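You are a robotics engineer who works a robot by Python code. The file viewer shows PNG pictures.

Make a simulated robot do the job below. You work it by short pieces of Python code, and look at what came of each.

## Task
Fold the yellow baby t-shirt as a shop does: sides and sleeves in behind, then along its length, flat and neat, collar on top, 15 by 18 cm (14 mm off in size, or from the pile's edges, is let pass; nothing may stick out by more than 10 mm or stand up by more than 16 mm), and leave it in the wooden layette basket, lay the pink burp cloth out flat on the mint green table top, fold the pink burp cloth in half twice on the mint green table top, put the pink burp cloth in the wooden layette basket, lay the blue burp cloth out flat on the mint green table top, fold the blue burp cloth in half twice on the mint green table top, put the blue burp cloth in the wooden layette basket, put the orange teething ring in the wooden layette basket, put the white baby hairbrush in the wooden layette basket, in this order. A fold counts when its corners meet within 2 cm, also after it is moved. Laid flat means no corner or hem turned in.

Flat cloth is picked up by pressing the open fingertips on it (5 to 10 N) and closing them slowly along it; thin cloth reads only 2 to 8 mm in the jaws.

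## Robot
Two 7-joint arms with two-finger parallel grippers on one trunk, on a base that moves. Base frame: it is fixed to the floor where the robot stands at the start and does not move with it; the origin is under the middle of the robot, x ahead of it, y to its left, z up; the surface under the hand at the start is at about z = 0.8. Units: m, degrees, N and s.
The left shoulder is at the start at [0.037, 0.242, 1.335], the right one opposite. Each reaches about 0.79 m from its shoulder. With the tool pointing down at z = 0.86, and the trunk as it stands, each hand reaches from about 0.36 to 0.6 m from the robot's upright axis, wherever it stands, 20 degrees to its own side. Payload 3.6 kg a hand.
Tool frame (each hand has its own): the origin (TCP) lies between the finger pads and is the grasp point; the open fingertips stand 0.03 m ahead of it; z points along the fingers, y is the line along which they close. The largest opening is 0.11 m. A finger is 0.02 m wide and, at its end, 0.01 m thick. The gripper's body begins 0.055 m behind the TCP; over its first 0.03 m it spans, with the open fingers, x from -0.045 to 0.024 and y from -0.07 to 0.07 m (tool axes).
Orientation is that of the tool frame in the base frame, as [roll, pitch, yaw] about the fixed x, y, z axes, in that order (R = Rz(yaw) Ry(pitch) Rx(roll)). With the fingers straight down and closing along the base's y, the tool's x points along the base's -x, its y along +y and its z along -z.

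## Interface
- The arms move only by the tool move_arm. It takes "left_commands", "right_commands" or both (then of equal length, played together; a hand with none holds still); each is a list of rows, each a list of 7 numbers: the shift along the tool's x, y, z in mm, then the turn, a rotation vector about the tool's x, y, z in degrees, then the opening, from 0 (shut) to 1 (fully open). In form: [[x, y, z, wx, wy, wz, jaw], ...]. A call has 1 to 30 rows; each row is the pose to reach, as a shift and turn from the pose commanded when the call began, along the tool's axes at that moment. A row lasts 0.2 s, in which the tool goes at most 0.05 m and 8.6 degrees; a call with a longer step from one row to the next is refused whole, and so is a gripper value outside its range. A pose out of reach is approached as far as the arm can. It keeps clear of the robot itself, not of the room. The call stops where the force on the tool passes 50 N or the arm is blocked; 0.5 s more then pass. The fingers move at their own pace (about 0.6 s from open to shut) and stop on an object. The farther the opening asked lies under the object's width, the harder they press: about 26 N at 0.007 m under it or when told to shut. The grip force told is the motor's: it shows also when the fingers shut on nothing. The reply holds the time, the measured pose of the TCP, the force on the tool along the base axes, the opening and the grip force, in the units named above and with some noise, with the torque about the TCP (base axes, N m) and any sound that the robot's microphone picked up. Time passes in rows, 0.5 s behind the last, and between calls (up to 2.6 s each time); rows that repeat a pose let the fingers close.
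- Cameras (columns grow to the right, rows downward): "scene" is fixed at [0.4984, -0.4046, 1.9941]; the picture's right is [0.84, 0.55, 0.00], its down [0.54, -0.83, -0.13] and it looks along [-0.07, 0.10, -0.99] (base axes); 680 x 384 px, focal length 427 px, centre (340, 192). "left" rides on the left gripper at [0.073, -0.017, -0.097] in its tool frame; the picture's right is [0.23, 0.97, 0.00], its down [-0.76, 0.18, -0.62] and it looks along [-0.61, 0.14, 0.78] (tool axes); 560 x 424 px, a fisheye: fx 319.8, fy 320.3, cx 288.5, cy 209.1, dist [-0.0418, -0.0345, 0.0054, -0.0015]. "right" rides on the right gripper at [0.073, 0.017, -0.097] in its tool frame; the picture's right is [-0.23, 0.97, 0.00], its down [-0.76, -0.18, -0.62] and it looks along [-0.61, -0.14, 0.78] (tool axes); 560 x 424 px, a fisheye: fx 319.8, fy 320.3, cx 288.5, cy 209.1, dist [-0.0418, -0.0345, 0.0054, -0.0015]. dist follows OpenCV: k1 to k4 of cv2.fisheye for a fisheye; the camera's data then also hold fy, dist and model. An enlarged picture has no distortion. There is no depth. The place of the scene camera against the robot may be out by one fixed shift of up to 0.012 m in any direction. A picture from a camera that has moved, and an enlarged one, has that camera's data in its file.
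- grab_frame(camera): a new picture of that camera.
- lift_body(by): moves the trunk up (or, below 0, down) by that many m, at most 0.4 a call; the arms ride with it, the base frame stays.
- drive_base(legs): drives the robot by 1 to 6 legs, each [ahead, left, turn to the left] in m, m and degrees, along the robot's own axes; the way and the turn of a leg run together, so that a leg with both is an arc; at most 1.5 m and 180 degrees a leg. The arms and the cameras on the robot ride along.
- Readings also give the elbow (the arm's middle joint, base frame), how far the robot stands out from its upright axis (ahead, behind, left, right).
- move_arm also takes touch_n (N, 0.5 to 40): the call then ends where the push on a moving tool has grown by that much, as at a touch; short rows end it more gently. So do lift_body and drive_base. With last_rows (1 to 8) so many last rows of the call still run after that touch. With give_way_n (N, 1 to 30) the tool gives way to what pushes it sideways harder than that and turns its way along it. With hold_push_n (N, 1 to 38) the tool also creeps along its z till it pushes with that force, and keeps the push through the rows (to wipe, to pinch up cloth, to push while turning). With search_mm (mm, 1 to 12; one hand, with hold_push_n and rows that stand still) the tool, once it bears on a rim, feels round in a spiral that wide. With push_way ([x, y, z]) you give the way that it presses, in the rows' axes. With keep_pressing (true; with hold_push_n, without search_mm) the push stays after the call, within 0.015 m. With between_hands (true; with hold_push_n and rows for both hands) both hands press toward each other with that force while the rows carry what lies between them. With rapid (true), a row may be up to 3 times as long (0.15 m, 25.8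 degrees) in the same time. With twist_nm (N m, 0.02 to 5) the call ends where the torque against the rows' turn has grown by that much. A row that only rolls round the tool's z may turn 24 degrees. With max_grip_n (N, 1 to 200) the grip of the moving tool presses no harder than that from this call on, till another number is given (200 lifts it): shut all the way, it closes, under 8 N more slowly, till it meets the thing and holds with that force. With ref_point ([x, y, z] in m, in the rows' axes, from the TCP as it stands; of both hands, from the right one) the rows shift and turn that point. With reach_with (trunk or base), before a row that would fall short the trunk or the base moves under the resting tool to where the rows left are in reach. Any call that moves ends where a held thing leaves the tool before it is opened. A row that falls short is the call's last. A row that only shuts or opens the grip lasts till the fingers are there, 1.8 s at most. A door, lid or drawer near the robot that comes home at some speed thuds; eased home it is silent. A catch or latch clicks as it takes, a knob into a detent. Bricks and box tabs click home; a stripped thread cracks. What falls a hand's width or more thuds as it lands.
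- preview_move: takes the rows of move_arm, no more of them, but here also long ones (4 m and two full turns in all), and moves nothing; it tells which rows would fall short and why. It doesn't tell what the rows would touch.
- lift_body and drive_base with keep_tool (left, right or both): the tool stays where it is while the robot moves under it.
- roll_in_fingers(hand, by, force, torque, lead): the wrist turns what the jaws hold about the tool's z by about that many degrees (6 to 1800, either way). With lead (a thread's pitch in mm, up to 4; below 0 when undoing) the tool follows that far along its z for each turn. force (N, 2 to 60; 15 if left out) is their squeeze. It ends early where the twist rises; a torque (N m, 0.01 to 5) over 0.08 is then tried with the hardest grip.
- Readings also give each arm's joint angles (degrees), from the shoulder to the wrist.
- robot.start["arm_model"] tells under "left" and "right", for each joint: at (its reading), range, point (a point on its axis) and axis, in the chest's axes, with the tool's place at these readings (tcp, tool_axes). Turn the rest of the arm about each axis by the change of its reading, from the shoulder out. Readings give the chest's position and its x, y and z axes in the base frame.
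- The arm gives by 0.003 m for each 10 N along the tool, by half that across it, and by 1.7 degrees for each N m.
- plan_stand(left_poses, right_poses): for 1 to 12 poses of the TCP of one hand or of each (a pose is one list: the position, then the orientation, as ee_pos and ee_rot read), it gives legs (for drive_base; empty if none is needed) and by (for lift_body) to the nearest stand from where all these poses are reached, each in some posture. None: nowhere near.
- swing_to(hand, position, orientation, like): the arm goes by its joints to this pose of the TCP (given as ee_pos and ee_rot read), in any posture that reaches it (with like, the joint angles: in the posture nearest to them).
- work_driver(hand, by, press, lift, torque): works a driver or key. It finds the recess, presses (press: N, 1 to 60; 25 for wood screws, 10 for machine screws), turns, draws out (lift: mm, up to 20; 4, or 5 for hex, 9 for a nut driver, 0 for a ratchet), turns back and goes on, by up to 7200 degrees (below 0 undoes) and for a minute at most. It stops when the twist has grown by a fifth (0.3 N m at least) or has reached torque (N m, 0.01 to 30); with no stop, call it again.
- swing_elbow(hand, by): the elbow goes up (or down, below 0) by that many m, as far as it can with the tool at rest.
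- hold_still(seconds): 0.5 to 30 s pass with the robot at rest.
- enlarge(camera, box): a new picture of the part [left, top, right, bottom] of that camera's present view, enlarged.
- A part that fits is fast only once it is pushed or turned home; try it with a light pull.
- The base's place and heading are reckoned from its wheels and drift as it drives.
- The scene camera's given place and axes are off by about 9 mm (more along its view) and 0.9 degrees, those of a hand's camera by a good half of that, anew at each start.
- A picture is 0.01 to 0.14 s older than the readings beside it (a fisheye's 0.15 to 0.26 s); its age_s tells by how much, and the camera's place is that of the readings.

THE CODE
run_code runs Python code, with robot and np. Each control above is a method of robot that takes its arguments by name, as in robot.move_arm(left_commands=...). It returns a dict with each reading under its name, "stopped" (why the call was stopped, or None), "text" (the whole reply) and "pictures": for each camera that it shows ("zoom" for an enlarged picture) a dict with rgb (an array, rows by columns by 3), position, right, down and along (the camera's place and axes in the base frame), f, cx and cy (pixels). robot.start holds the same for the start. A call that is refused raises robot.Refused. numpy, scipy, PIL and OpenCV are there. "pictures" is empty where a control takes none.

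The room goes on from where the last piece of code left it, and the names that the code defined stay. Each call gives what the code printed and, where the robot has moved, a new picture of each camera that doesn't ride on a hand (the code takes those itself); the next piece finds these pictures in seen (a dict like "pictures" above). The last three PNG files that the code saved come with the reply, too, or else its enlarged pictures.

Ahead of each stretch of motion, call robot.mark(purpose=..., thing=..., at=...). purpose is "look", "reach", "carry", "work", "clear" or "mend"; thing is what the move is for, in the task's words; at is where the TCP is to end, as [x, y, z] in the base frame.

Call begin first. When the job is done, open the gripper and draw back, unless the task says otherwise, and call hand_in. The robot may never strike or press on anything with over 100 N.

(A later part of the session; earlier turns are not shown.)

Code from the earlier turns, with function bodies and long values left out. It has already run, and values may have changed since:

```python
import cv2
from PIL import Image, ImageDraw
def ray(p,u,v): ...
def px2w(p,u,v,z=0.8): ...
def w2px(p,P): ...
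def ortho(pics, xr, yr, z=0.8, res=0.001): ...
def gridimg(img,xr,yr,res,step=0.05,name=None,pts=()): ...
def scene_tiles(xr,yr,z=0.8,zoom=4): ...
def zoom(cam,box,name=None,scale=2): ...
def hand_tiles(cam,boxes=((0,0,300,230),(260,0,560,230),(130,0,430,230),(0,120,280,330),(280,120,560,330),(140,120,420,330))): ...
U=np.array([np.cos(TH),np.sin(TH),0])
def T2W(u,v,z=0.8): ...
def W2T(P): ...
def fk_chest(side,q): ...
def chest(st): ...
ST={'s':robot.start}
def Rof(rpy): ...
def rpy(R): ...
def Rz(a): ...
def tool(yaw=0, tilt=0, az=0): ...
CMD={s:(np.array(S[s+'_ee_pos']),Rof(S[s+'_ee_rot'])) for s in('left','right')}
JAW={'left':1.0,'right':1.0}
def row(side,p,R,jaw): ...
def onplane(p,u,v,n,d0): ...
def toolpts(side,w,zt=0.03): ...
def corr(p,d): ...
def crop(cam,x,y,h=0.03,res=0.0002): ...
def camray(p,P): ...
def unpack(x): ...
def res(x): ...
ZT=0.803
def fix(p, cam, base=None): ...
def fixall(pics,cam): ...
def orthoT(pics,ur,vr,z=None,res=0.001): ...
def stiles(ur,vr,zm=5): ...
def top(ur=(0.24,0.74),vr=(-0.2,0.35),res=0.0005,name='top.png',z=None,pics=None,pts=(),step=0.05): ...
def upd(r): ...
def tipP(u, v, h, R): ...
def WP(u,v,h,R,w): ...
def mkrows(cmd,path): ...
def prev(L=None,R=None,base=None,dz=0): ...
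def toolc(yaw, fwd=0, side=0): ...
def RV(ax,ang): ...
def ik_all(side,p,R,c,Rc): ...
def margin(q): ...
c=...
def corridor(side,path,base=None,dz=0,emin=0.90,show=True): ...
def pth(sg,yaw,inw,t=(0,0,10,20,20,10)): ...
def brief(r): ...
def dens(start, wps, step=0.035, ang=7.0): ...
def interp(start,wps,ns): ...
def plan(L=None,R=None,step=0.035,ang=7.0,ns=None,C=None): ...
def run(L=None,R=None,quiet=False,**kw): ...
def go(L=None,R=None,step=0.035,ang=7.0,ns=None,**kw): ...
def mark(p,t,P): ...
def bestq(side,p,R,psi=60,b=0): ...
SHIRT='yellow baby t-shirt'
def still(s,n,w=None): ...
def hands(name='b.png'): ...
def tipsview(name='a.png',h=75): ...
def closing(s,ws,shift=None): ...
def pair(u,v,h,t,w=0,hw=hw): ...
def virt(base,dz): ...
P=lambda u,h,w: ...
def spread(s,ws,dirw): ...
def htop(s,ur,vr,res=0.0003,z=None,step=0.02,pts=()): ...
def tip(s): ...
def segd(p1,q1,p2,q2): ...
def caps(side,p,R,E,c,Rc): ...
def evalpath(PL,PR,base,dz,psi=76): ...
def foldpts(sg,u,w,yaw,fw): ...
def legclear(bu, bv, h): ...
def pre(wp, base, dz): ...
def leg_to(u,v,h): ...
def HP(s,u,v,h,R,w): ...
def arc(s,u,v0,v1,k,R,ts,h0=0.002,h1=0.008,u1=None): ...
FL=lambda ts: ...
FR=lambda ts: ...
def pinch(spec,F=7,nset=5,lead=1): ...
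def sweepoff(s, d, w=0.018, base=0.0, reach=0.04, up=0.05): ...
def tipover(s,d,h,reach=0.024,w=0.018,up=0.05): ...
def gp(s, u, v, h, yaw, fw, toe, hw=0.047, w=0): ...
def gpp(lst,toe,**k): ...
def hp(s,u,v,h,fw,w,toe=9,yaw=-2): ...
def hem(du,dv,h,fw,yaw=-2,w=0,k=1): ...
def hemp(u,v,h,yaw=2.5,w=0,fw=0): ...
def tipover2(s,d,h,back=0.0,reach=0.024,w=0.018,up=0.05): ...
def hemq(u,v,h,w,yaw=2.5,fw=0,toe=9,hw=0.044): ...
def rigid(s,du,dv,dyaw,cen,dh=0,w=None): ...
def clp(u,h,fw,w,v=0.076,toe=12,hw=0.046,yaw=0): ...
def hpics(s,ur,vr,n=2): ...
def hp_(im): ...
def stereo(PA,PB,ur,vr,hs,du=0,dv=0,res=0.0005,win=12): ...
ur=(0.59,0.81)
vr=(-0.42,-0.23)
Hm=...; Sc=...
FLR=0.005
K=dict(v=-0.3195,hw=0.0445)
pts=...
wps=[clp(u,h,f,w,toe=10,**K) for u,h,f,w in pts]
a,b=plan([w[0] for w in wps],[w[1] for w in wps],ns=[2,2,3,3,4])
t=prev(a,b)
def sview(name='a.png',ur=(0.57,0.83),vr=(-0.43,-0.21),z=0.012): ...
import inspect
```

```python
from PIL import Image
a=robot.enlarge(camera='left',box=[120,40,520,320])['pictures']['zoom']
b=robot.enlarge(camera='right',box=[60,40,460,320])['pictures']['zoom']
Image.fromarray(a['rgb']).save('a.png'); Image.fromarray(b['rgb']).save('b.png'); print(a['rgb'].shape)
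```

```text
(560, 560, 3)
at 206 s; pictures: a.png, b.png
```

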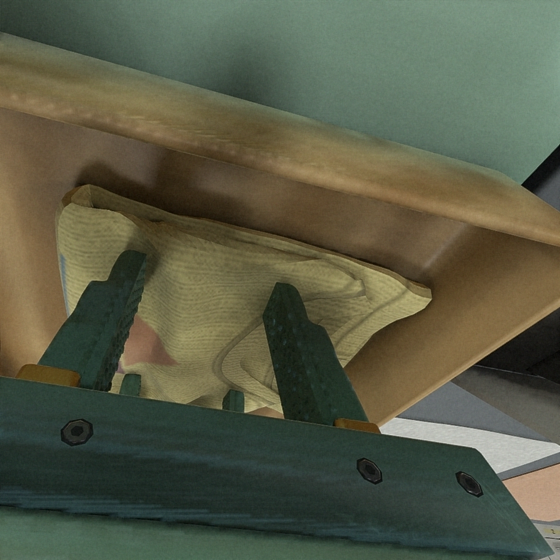

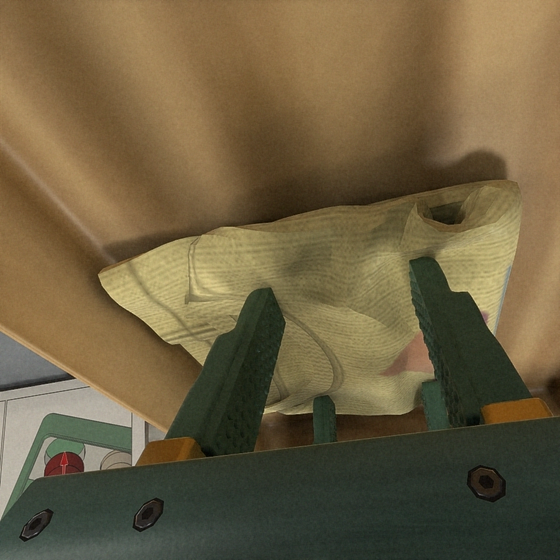

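```python
Z=[zoom('left',[340,110,500,240]),zoom('left',[130,50,270,170]),zoom('right',[70,80,230,210]),zoom('right',[320,50,460,170])]
im=Image.new('RGB',(1120,1120))
for i,z in enumerate(Z): im.paste(Image.fromarray(z['rgb']).resize((560,560)),((i%2)*560,(i//2)*560))
im.save('a.png')
p=robot.grab_frame(camera='scene')['pictures']['scene']
print(w2px(p,T2W(0.72,-0.32,ZT)))
c=w2px(p,T2W(0.72,-0.32,ZT))
zoom('scene',[c[0]-50,c[1]-50,c[0]+50,c[1]+50],'b.png',scale=1.6)
```

```text
Traceback (most recent call last):
  File "code88", line 7, in <module>
    print(w2px(p,T2W(0.72,-0.32,ZT)))
                 ~~~^^^^^^^^^^^^^^^
  File "code6", line 6, in T2W
    def T2W(u,v,z=0.8): return u*U+v*V+z*Z
                                       ~^~
TypeError: can't multiply sequence by non-int of type 'float'
at 206 s; pictures: a.png
```

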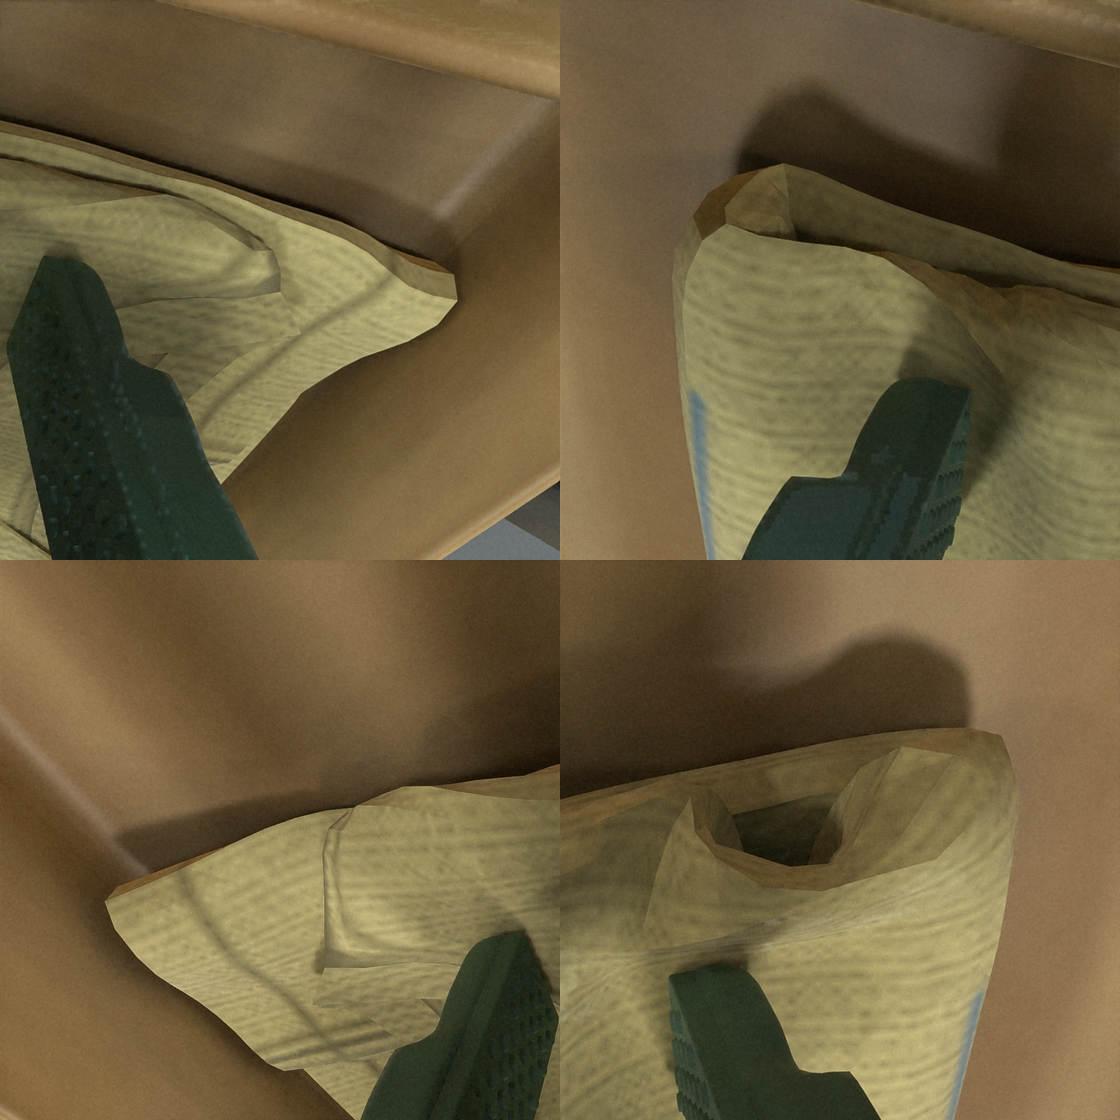

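```python
Z=np.array([0,0,1.])
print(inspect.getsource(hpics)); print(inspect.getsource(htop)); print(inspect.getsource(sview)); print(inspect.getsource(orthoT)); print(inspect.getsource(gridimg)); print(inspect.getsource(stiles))
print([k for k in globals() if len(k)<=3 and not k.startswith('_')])
```

```text
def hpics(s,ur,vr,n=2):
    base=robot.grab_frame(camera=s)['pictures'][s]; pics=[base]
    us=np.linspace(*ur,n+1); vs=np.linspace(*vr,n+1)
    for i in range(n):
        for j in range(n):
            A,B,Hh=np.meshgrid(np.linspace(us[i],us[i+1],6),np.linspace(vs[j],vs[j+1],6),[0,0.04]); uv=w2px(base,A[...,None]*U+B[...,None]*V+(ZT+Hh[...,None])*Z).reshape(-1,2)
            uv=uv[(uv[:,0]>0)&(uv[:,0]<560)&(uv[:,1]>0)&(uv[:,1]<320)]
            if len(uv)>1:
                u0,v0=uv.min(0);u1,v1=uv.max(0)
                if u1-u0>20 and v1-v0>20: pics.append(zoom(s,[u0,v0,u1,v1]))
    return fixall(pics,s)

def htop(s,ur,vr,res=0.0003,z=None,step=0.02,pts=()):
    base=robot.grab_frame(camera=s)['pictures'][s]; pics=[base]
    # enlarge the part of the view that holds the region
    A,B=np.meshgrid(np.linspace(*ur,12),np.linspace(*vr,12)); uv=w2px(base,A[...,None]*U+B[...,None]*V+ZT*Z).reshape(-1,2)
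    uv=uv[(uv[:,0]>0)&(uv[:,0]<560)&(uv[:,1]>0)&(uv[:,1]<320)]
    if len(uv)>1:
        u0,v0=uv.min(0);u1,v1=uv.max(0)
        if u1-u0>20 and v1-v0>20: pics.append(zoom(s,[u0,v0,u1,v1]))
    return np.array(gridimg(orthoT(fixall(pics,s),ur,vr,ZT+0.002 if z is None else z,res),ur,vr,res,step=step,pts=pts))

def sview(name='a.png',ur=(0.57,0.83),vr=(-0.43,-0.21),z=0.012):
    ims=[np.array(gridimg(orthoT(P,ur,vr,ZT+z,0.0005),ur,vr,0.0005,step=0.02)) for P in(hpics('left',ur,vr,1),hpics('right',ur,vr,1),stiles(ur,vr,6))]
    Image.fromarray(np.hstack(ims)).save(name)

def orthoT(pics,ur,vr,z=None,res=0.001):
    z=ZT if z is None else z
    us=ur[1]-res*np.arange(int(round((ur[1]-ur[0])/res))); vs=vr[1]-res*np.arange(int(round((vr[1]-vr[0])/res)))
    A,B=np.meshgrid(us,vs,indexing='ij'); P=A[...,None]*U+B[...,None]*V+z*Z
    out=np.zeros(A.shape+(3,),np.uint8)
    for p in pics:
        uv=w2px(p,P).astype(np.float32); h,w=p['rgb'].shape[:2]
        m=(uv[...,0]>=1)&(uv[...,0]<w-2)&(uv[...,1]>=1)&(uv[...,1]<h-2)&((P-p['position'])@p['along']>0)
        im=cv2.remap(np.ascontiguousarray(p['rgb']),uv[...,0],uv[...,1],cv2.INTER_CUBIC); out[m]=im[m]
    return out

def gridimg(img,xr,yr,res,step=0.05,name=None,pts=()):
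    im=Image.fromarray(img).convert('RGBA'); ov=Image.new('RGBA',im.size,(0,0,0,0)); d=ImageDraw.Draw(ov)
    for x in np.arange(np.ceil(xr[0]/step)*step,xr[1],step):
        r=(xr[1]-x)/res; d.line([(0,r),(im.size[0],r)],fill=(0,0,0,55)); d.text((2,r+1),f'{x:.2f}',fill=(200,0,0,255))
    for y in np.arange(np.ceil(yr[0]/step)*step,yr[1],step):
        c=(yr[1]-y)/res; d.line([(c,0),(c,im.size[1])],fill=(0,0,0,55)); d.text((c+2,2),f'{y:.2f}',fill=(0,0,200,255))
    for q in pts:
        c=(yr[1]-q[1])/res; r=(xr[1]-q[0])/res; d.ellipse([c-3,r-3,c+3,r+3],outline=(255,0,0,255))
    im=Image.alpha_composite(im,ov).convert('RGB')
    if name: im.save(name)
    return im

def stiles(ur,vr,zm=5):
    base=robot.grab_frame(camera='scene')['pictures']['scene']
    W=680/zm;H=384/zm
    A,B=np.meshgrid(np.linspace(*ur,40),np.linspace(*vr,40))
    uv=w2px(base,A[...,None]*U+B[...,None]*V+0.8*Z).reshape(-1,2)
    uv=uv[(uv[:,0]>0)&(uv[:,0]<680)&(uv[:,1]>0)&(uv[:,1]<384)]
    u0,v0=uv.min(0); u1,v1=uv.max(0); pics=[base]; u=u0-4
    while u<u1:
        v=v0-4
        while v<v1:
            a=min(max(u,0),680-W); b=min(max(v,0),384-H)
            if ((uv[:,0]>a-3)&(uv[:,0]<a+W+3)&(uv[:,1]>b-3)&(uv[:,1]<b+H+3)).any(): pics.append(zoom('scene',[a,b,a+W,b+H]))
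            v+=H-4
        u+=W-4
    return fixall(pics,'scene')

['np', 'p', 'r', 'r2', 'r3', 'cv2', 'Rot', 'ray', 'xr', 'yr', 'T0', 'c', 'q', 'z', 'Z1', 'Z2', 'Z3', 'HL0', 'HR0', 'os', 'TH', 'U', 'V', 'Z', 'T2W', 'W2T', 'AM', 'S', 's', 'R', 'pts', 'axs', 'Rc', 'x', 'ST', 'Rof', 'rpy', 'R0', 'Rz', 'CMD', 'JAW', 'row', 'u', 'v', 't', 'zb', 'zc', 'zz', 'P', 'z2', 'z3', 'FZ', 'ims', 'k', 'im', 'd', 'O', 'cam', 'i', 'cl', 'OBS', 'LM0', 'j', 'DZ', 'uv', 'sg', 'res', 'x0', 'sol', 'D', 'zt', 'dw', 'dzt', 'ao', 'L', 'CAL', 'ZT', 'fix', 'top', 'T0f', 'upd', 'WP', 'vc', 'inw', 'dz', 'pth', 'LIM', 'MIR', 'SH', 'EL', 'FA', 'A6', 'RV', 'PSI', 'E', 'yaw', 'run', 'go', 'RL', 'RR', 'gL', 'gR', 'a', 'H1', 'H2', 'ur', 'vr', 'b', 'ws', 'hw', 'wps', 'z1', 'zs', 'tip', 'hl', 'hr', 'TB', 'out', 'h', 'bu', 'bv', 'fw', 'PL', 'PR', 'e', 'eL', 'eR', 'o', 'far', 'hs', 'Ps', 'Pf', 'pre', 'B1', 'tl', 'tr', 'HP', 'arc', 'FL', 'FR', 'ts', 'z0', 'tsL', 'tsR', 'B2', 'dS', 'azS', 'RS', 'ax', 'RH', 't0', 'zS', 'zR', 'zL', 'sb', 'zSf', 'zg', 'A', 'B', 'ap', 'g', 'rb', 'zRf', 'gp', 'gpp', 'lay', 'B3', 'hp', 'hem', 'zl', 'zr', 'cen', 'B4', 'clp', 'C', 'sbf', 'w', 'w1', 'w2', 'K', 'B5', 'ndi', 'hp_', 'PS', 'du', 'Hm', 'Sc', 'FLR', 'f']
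at 206 s; pictures: none, as the robot has not moved
```

```python
import matplotlib
def hmap(ur,vr,hs,name='a.png',win=10,thr=0.25,res=0.0005,PA=None,PB=None,off=0.0):
    PA=PA or hpics('left',ur,vr,2); PB=PB or hpics('right',ur,vr,2)
    best=None
    for du_ in (-0.002,-0.001,0,0.001,0.002):
        Hm_,Sc_=stereo(PA,PB,ur,vr,hs,du=du_,res=res,win=win); m_=np.mean(Sc_>0.5)
        if best is None or m_>best[0]: best=(m_,du_,Hm_,Sc_)
    m_,du_,Hm_,Sc_=best; print('du',du_,round(m_,3))
    col=cv2.applyColorMap(np.clip((Hm_+off)/0.04*255,0,255).astype(np.uint8),cv2.COLORMAP_JET)[...,::-1].copy(); col[Sc_<thr]=0
    A_=orthoT(PA,ur,vr,ZT+0.012,res); B_=orthoT(PB,ur,vr,ZT+0.012,res)
    Image.fromarray(np.hstack([np.array(gridimg(x_,ur,vr,res,step=0.02)) for x_ in (A_,col,B_)])).save(name)
    return Hm_+off,Sc_
ur=(0.60,0.83); vr=(-0.42,-0.22)
Hm,Sc=hmap(ur,vr,np.arange(-0.002,0.045,0.001),thr=0.4)
for u_ in np.arange(0.80,0.62,-0.01):
    print(round(u_,2),' '.join(('%3d'%(Hm[int((ur[1]-u_)/0.0005),int((vr[1]-v_)/0.0005)]*1000) if Sc[int((ur[1]-u_)/0.0005),int((vr[1]-v_)/0.0005)]>0.4 else '  .') for v_ in np.arange(-0.24,-0.401,-0.01)))
```

```text
Traceback (most recent call last):
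  File "code90", line 2, in <module>
    import matplotlib
ModuleNotFoundError: No module named 'matplotlib'
at 206 s; pictures: none, as the robot has not moved
```

```python
def hmap(ur,vr,hs,name='a.png',win=10,thr=0.25,res=0.0005,PA=None,PB=None,off=0.0,show=True):
    PA=PA or hpics('left',ur,vr,2); PB=PB or hpics('right',ur,vr,2)
    best=None
    for du_ in (-0.002,-0.001,0,0.001,0.002):
        Hm_,Sc_=stereo(PA,PB,ur,vr,hs,du=du_,res=res,win=win); m_=np.mean(Sc_>0.5)
        if best is None or m_>best[0]: best=(m_,du_,Hm_,Sc_)
    m_,du_,Hm_,Sc_=best; print('du',du_,round(m_,3))
    col=cv2.applyColorMap(np.clip((Hm_+off)/0.04*255,0,255).astype(np.uint8),cv2.COLORMAP_JET)[...,::-1].copy(); col[Sc_<thr]=0
    A_=orthoT(PA,ur,vr,ZT+0.012,res); B_=orthoT(PB,ur,vr,ZT+0.012,res)
    Image.fromarray(np.hstack([np.array(gridimg(x_,ur,vr,res,step=0.02)) for x_ in (A_,col,B_)])).save(name)
    if show:
        vs_=np.arange(vr[1]-0.01,vr[0]+0.005,-0.01); print('    ',' '.join('%3d'%round(x_*100) for x_ in vs_))
        for u_ in np.arange(ur[1]-0.01,ur[0]+0.005,-0.01):
            i_=int((ur[1]-u_)/res); print('%.2f'%u_,' '.join(('%3d'%round((Hm_[i_,int((vr[1]-v_)/res)]+off)*1000) if Sc_[i_,int((vr[1]-v_)/res)]>thr else '  .') for v_ in vs_))
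    return Hm_+off,Sc_
Hm,Sc=hmap((0.60,0.83),(-0.42,-0.22),np.arange(-0.002,0.045,0.001),thr=0.4)
```

```text
du -0.002 0.134
     -23 -24 -25 -26 -27 -28 -29 -30 -31 -32 -33 -34 -35 -36 -37 -38 -39 -40 -41
0.82   .   .   .   .   .   8   .   .   3   5   5   .   .   .   .   .   .   .   .
0.81   .   .   .   .   .  19   .   .   .  10   6   .   .   .   .   .   .   .   .
0.80   .   .   .  32   .   .   .   .   .   .   .   .   .   .   .   .   .   .   .
0.79   .   .   .  32   .   .   .   .   .   .   .   .   .   .   .   .   .  15  15
0.78   1  15  15   .   .   .   .   .   .   .   .   .   .   .   .   .  21  15  14
0.77   .  15  15   .   .   .   .   .   .   .   .   .   .   .   .   .   .   .  14
0.76   .  15  15   .   .   .   .   .   .   .   .   .   .   .   .   .   .   .   .
0.75  36  36   .   .   .   .   .   .   .   .   .   .   .   .   .   .   .  14  14
0.74  36  36   4   .  21  23   .   .   .   .   .   .   .  23  20   .   .  14  14
0.73  36  36   .  22  21   .   .   .  28  28  24  23   .   .   .   .   .  15  15
0.72  36  36   .   .   .   .   .   .  30  28  26   .   .   .   .   .   .   .  14
0.71   .  21  25   .   .   .   .   .   .   .   .   .   .   .   .  27   .  14  14
0.70   .   .  25   .   .   .   .   .   .  36   .  17   .   .   .   .   .  15  15
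0.69   .   .   .   .  25  23   .   .  28  32   .   .   .  21  18   .  15  15  15
0.68  35   .   .   .  24  23   .   .  35   .   .   .   .   .  15   .   .  15  15
0.67  35  37   2   .   .   .   .   .  35   .   .   .   .   .   .   .   .  15   .
0.66   .   .   .   .   .   .   .   .  35   .   .   .   .   .   .   .   .   .   9
0.65   .   .   .   .   .   .   .   .   .   .   .   .   .   .   .   .   .   .   .
0.64   .   .   .   .   .   .   .   .   .   .   .   .   .   .   .   .   .   .   .
0.63  32   .   .   .   .   .   .   .   .   .   .   .   .   .   .   .   .   .   .
0.62  14   .   .   .   .   .   .  42  17  20  26  24   .   .  30   .   .   .   .
0.61  14   .   .  27  27  38  29  28  27  26   6   4   .   .   .   .   .   .   .
at 206 s; pictures: a.png
```

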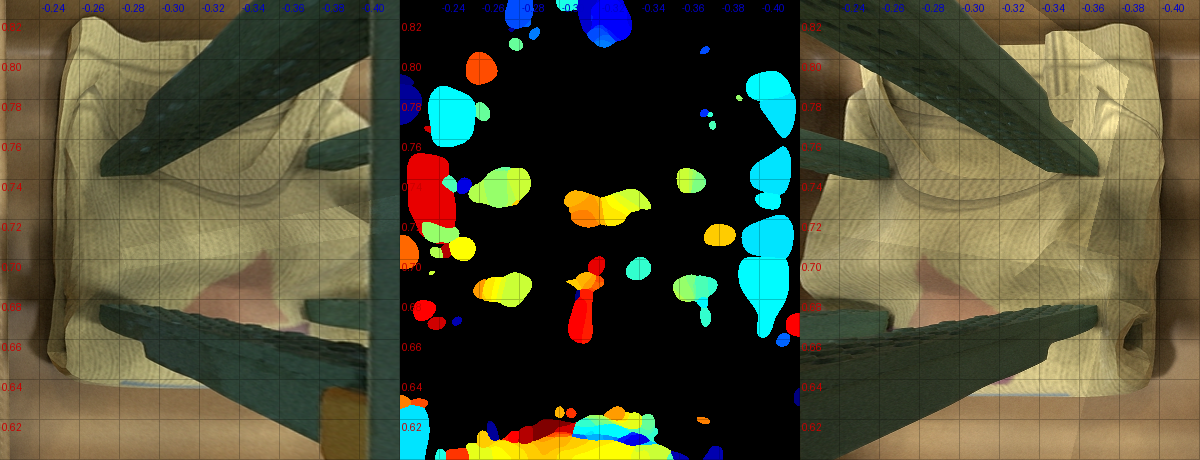

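```python
VC=-0.3195
w1_=clp(0.705,FLR+0.046,1,0.056,v=VC,toe=10,hw=0.0445)
w2_=clp(0.642,FLR+0.050,2,0.0,v=VC,toe=10,hw=0.0445)
mark('reach',SHIRT,w2_[0][0])
a,b=plan([w1_[0],w2_[0]],[w1_[1],w2_[1]],step=0.03)
print(prev(a,b)); 
run(a,b)
sview('sv.png',(0.58,0.84),(-0.43,-0.20),0.016); hands()
```

```text
every row is in reach
t 206.9 stopped: None
 left: tip uvh [ 0.6427 -0.2741  0.0503] F [0.3, -0.5, -0.4] w 0.0 g 20.4 q [ 109   22 -110   84  123  -75   -9] elbow [ 0.47 -0.01  1.15]
 right: tip uvh [ 0.6425 -0.3643  0.051 ] F [-0.1, -0.1, 1.1] w 0.0 g 18.1 q [ 91  17 -83  80 112 -98   2] elbow [ 0.47 -0.64  1.07]
 base [ 0.081 -0.337] -0.3 chest z 1.1259
  ["left joints allow a turn about the tool's z of: [170.0, -210.0]", "right joints allow a turn about the tool's z of: [210.0, -180.0]"]
at 207 s; pictures: scene, sv.png, b.png
```

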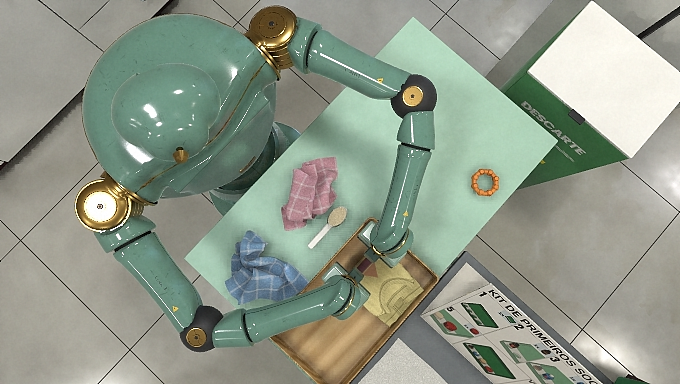

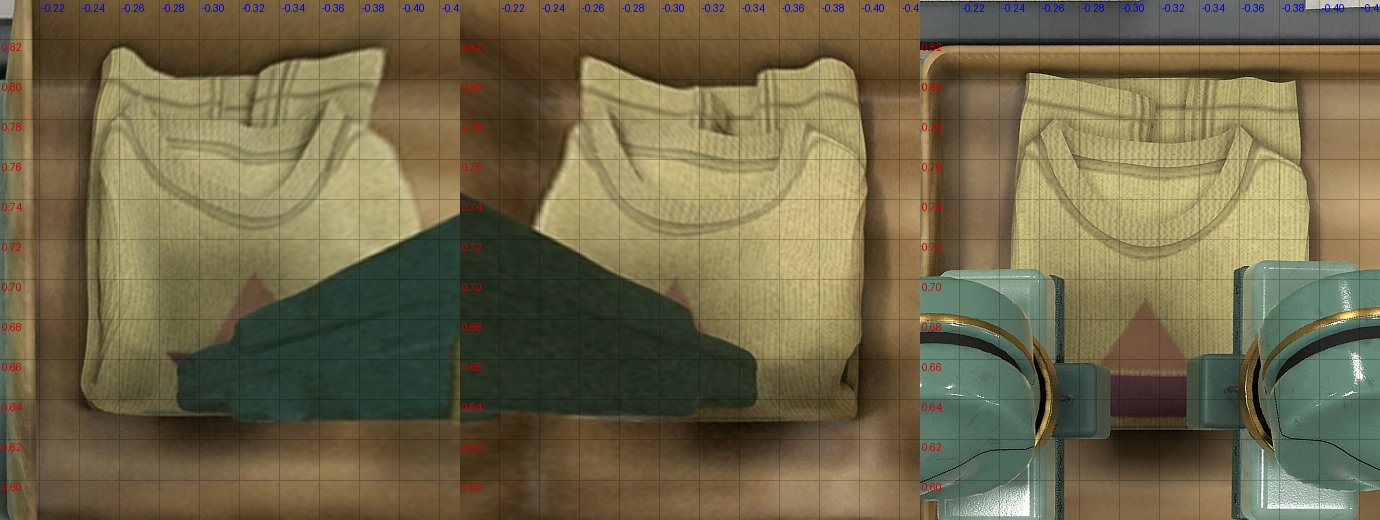

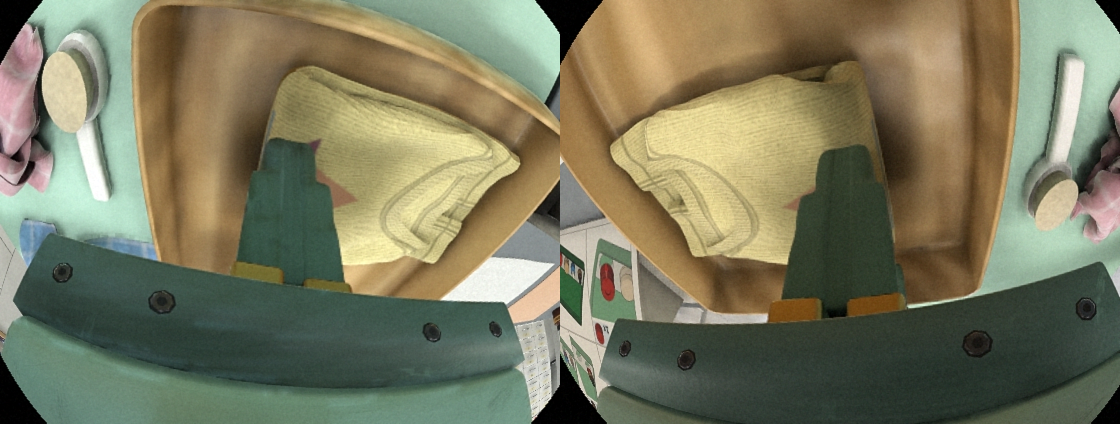

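```python
pp=[clp(u_,FLR+h_,2,0.0,v=VC,toe=10,hw=0.0445) for u_,h_ in((0.639,0.034),(0.641,0.025),(0.652,0.020),(0.663,0.015),(0.665,0.011))]
mark('work',SHIRT,pp[-1][0][0])
a,b=plan([x_[0] for x_ in pp],[x_[1] for x_ in pp],ns=[1,2,2,2,1])
run(a,b)
run(still('left',5),still('right',5),hold_push_n=4)
sview('sv.png',(0.58,0.84),(-0.43,-0.20),0.012); hands()
```

```text
t 208.7 stopped: None
 left: tip uvh [ 0.6644 -0.2759  0.0111] F [-0.1, -0.4, 0.9] w 0.0 g 20.3 q [ 103   18 -109   74  121  -74  -16] elbow [ 0.48 -0.03  1.12]
 right: tip uvh [ 0.6653 -0.3634  0.0135] F [-1.3, -0.3, 2.6] w 0.0 g 18.7 q [ 87  13 -82  70 108 -95  -7] elbow [ 0.47 -0.62  1.05]
 base [ 0.081 -0.337] -0.3 chest z 1.1259
  ["left joints allow a turn about the tool's z of: [160.0, -210.0]", "right joints allow a turn about the tool's z of: [210.0, -170.0]"]
t 210.2 stopped: None
 left: tip uvh [ 0.6646 -0.2759  0.0088] F [-0.6, -0.1, 3.4] w 0.0 g 20.6 q [ 102   18 -109   74  121  -74  -16] elbow [ 0.48 -0.03  1.12]
 right: tip uvh [ 0.6652 -0.3633  0.0127] F [-1.1, 0.0, 2.9] w 0.0 g 18.3 q [ 87  13 -82  70 108 -95  -7] elbow [ 0.47 -0.62  1.04]
 base [ 0.081 -0.337] -0.3 chest z 1.126
  ["left joints allow a turn about the tool's z of: [160.0, -210.0]", "right joints allow a turn about the tool's z of: [210.0, -170.0]"]
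at 211 s; pictures: scene, sv.png, b.png
```

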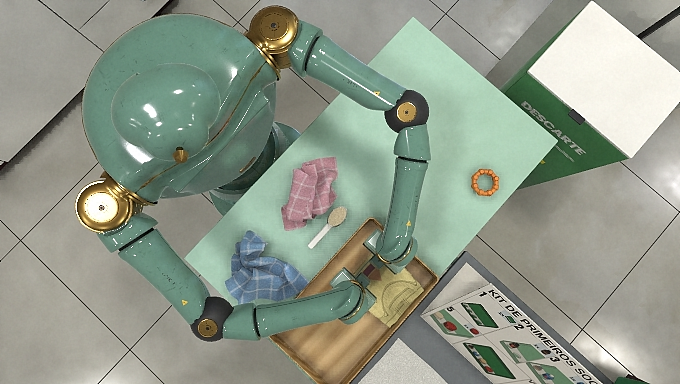

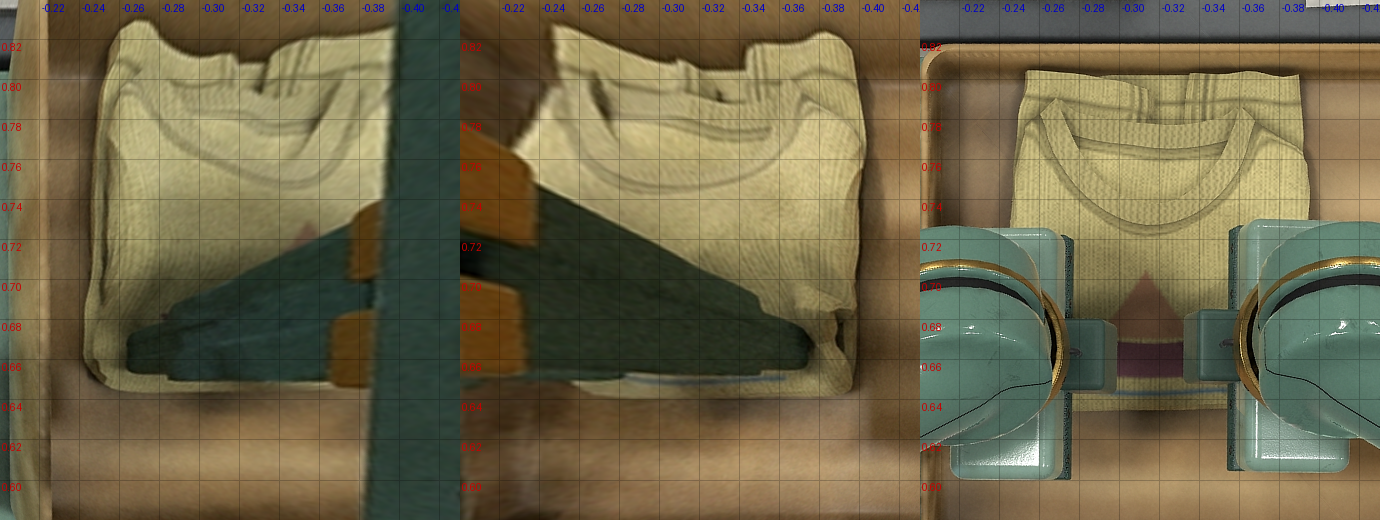

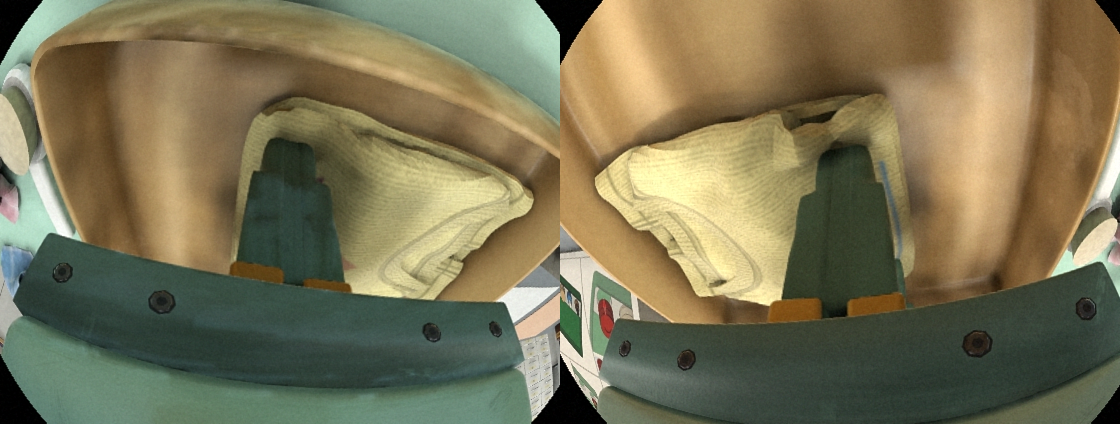

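```python
ws_=list(np.arange(0.008,0.105,0.008))
mark('work',SHIRT,CMD['left'][0]+0.05*U)
run(spread('left',ws_,U),spread('right',ws_,U))
sview('sv.png',(0.58,0.84),(-0.43,-0.20),0.012); hands()
```

```text
t 213.6 stopped: None
 left: tip uvh [ 0.7163 -0.2768  0.0094] F [-0.4, -0.5, 0.7] w 0.1034 g 0.2 q [  99   10 -105   54  126  -80  -27] elbow [ 0.49 -0.07  1.1 ]
 right: tip uvh [ 0.7172 -0.3637  0.0134] F [-1.5, 0.7, 2.0] w 0.1036 g 0.2 q [ 88   4 -79  46 108 -96 -21] elbow [ 0.48 -0.57  1.05]
 base [ 0.081 -0.337] -0.3 chest z 1.1259
  ["left joints allow a turn about the tool's z of: [150.0, -210.0]", "right joints allow a turn about the tool's z of: [200.0, -150.0]"]
at 214 s; pictures: scene, sv.png, b.png
```

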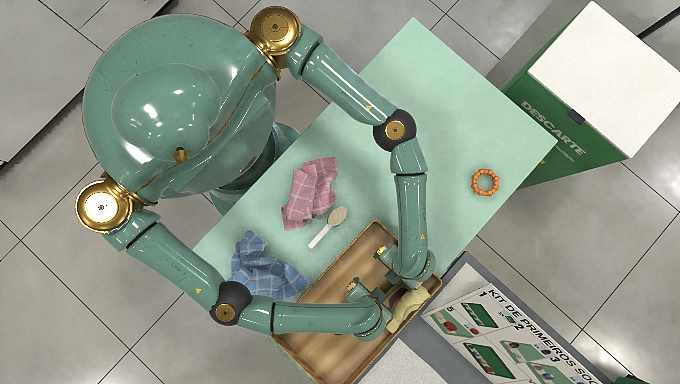

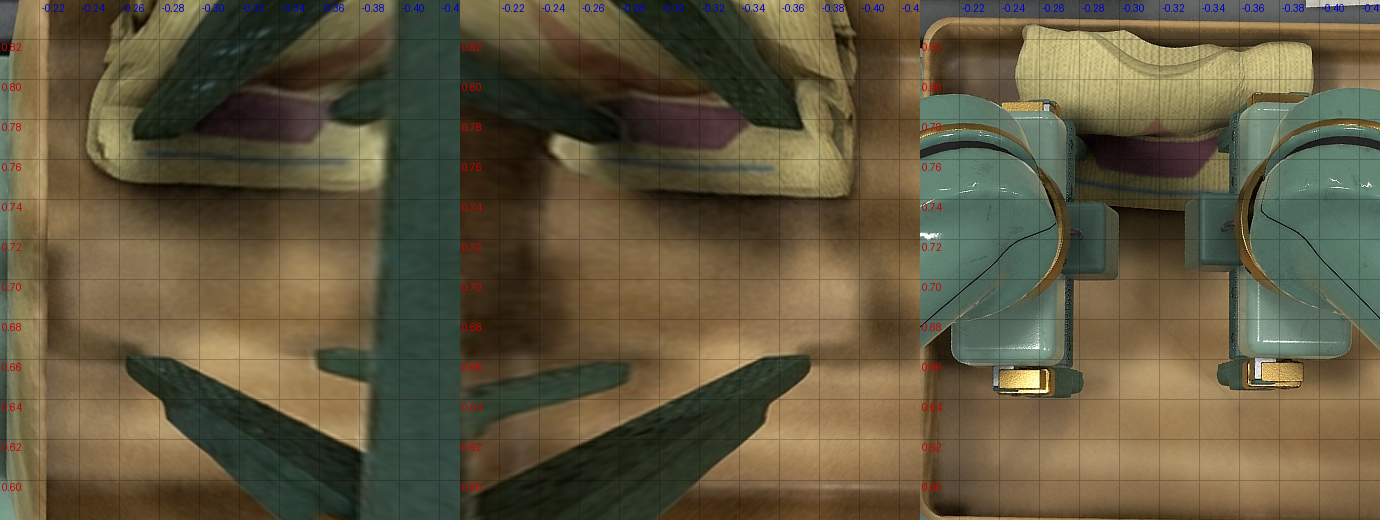

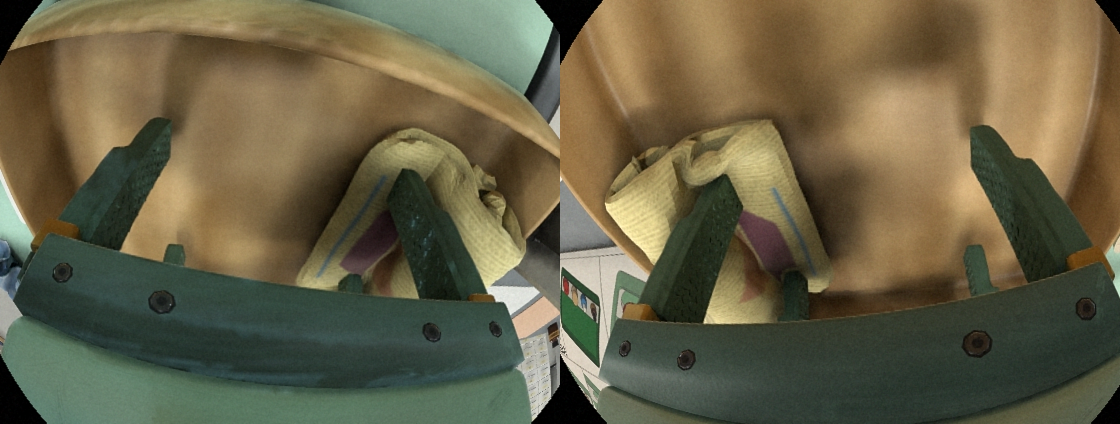

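```python
def quad(zs_,name='a.png',n=560):
    im_=Image.new('RGB',(n*2,n*((len(zs_)+1)//2)))
    for i_,z_ in enumerate(zs_): im_.paste(Image.fromarray(z_['rgb']).resize((n,int(n*z_['rgb'].shape[0]/z_['rgb'].shape[1]))),((i_%2)*n,(i_//2)*n))
    im_.save(name)
quad([zoom('left',[340,100,540,290]),zoom('right',[30,90,230,280])],n=750)
zoom('scene',[370,270,450,345],'b.png',scale=1.5)
```

```text
at 214 s; pictures: a.png, b.png
```

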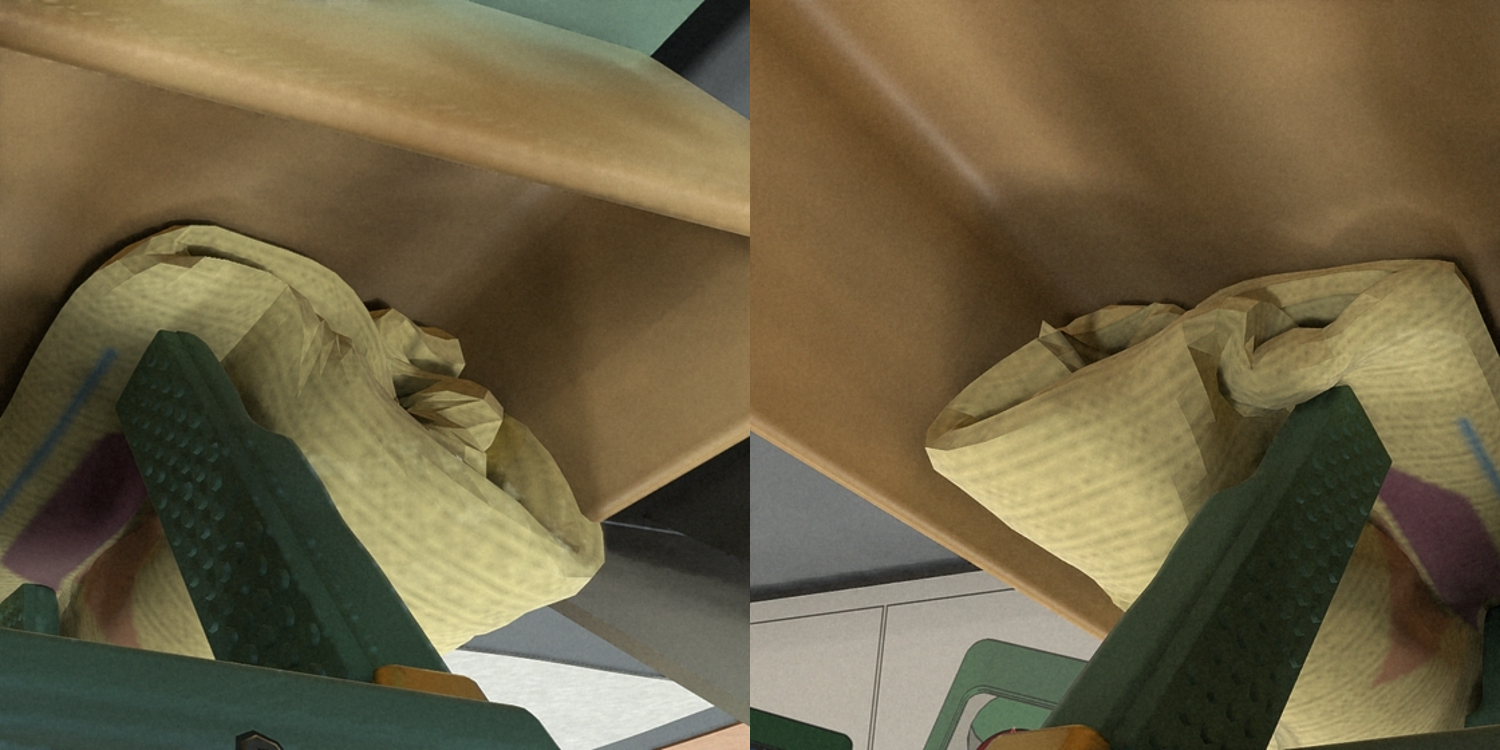

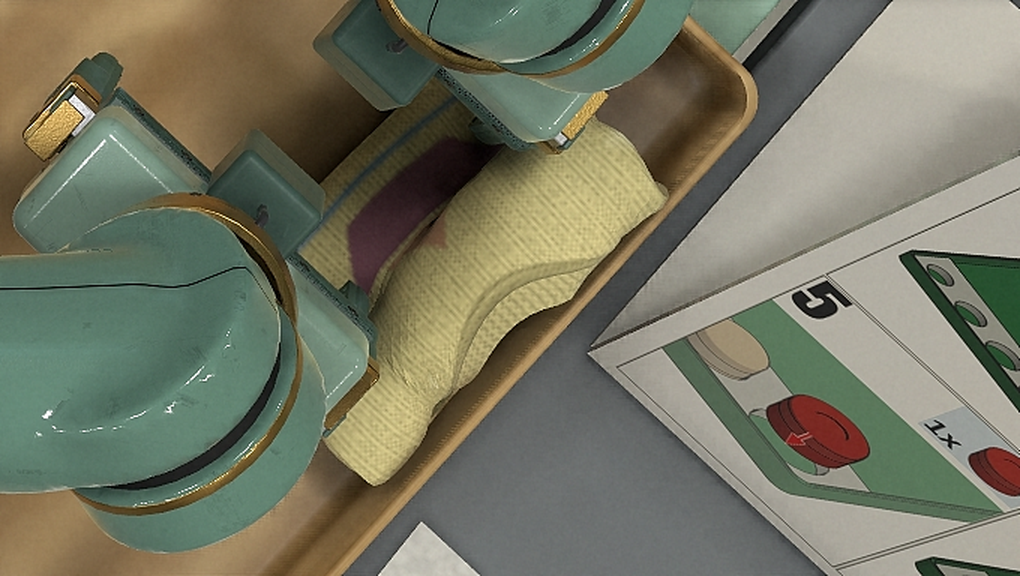

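```python
def backdrag(s_,dist,wend,n_,dz_=-0.0015):
    p_,R_=CMD[s_]; w0_=JAW[s_]*0.11; out_=[(p_+dz_*Z,R_,w0_/0.11)]
    for k_ in range(1,n_+1):
        f_=k_/n_; w_=w0_+(wend-w0_)*f_
        out_.append((p_+(dz_+(w0_-w_)/2*np.sin(np.radians(2)))*Z-U*(dist*f_-(w0_-w_)/2),R_,w_/0.11))
    return out_
mark('mend',SHIRT,CMD['left'][0]-0.05*U)
run(backdrag('left',0.075,0.058,8),backdrag('right',0.075,0.058,8))
sview('sv.png',(0.58,0.85),(-0.43,-0.20),0.012)
quad([zoom('left',[260,70,540,320]),zoom('right',[20,70,300,320])],n=750)
```

```text
t 215.8 stopped: None
 left: tip uvh [ 0.6653 -0.2762  0.0085] F [0.5, -0.4, 1.1] w 0.0583 g 0.5 q [ 103   18 -109   75  120  -74  -15] elbow [ 0.48 -0.03  1.12]
 right: tip uvh [ 0.6653 -0.3628  0.0122] F [-0.3, -0.2, 1.9] w 0.0581 g 0.3 q [ 86  13 -81  70 107 -96  -6] elbow [ 0.47 -0.62  1.04]
 base [ 0.081 -0.337] -0.3 chest z 1.1253
  ["left joints allow a turn about the tool's z of: [160.0, -210.0]", "right joints allow a turn about the tool's z of: [210.0, -170.0]"]
at 216 s; pictures: scene, sv.png, a.png
```

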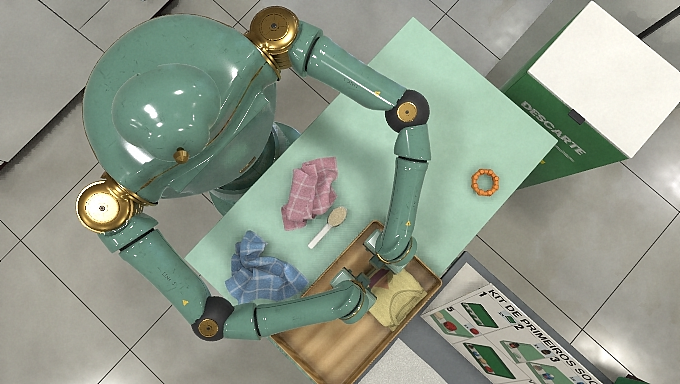

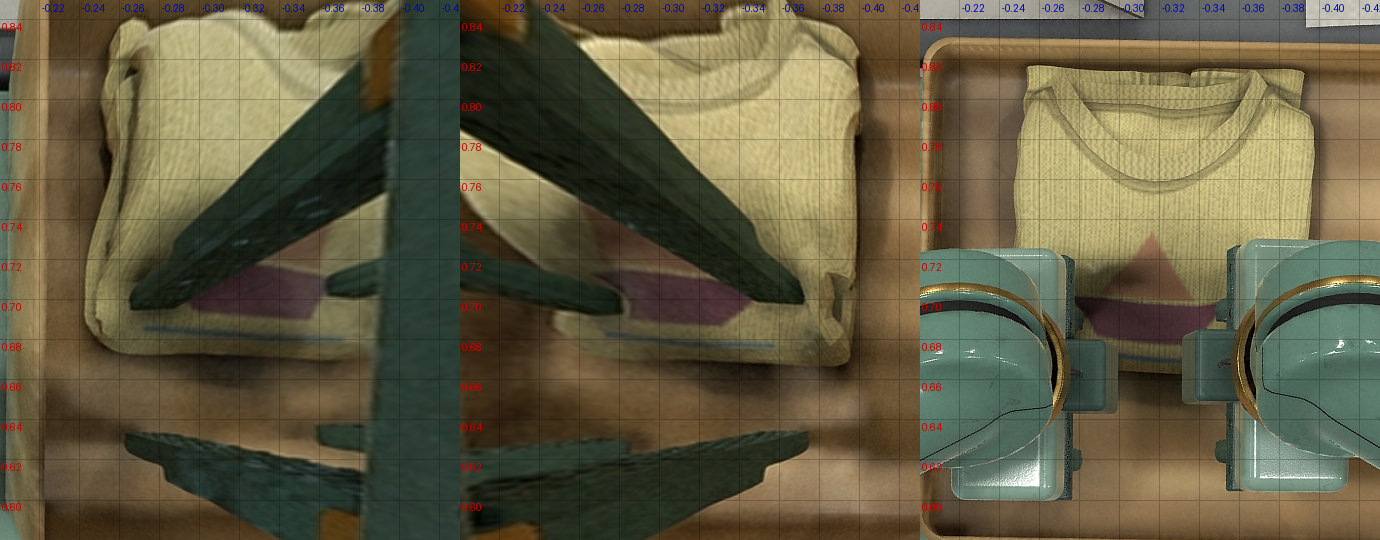

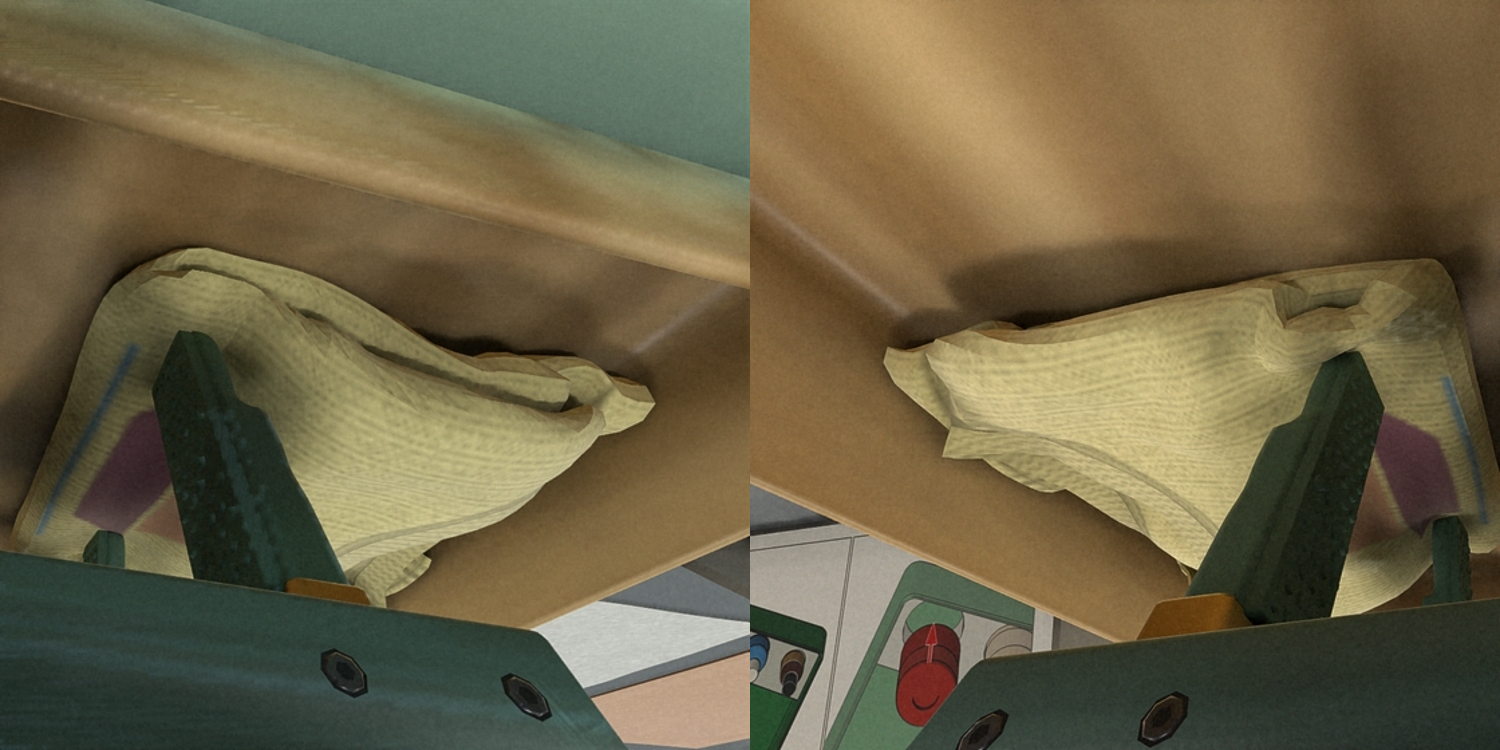

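```python
mark('mend',SHIRT,CMD['left'][0]-0.027*U)
run(backdrag('left',0.042,0.028,5,-0.001),backdrag('right',0.042,0.028,5,-0.001))
sview('sv.png',(0.58,0.85),(-0.43,-0.20),0.012)
quad([zoom('left',[230,50,540,320]),zoom('right',[20,50,330,320])],n=750)
```

```text
t 217.6 stopped: None
 left: tip uvh [ 0.6384 -0.2766  0.0086] F [1.2, -0.9, 2.0] w 0.0277 g 0.3 q [ 104   21 -110   84  117  -72  -10] elbow [ 0.48 -0.01  1.12]
 right: tip uvh [ 0.6384 -0.3635  0.0122] F [-0.2, 0.1, 2.1] w 0.0277 g 0.6 q [ 86  16 -82  79 106 -96   0] elbow [ 0.47 -0.64  1.04]
 base [ 0.081 -0.337] -0.3 chest z 1.1253
  ["left joints allow a turn about the tool's z of: [170.0, -210.0]", "right joints allow a turn about the tool's z of: [180.0, -170.0]"]
at 218 s; pictures: scene, sv.png, a.png
```

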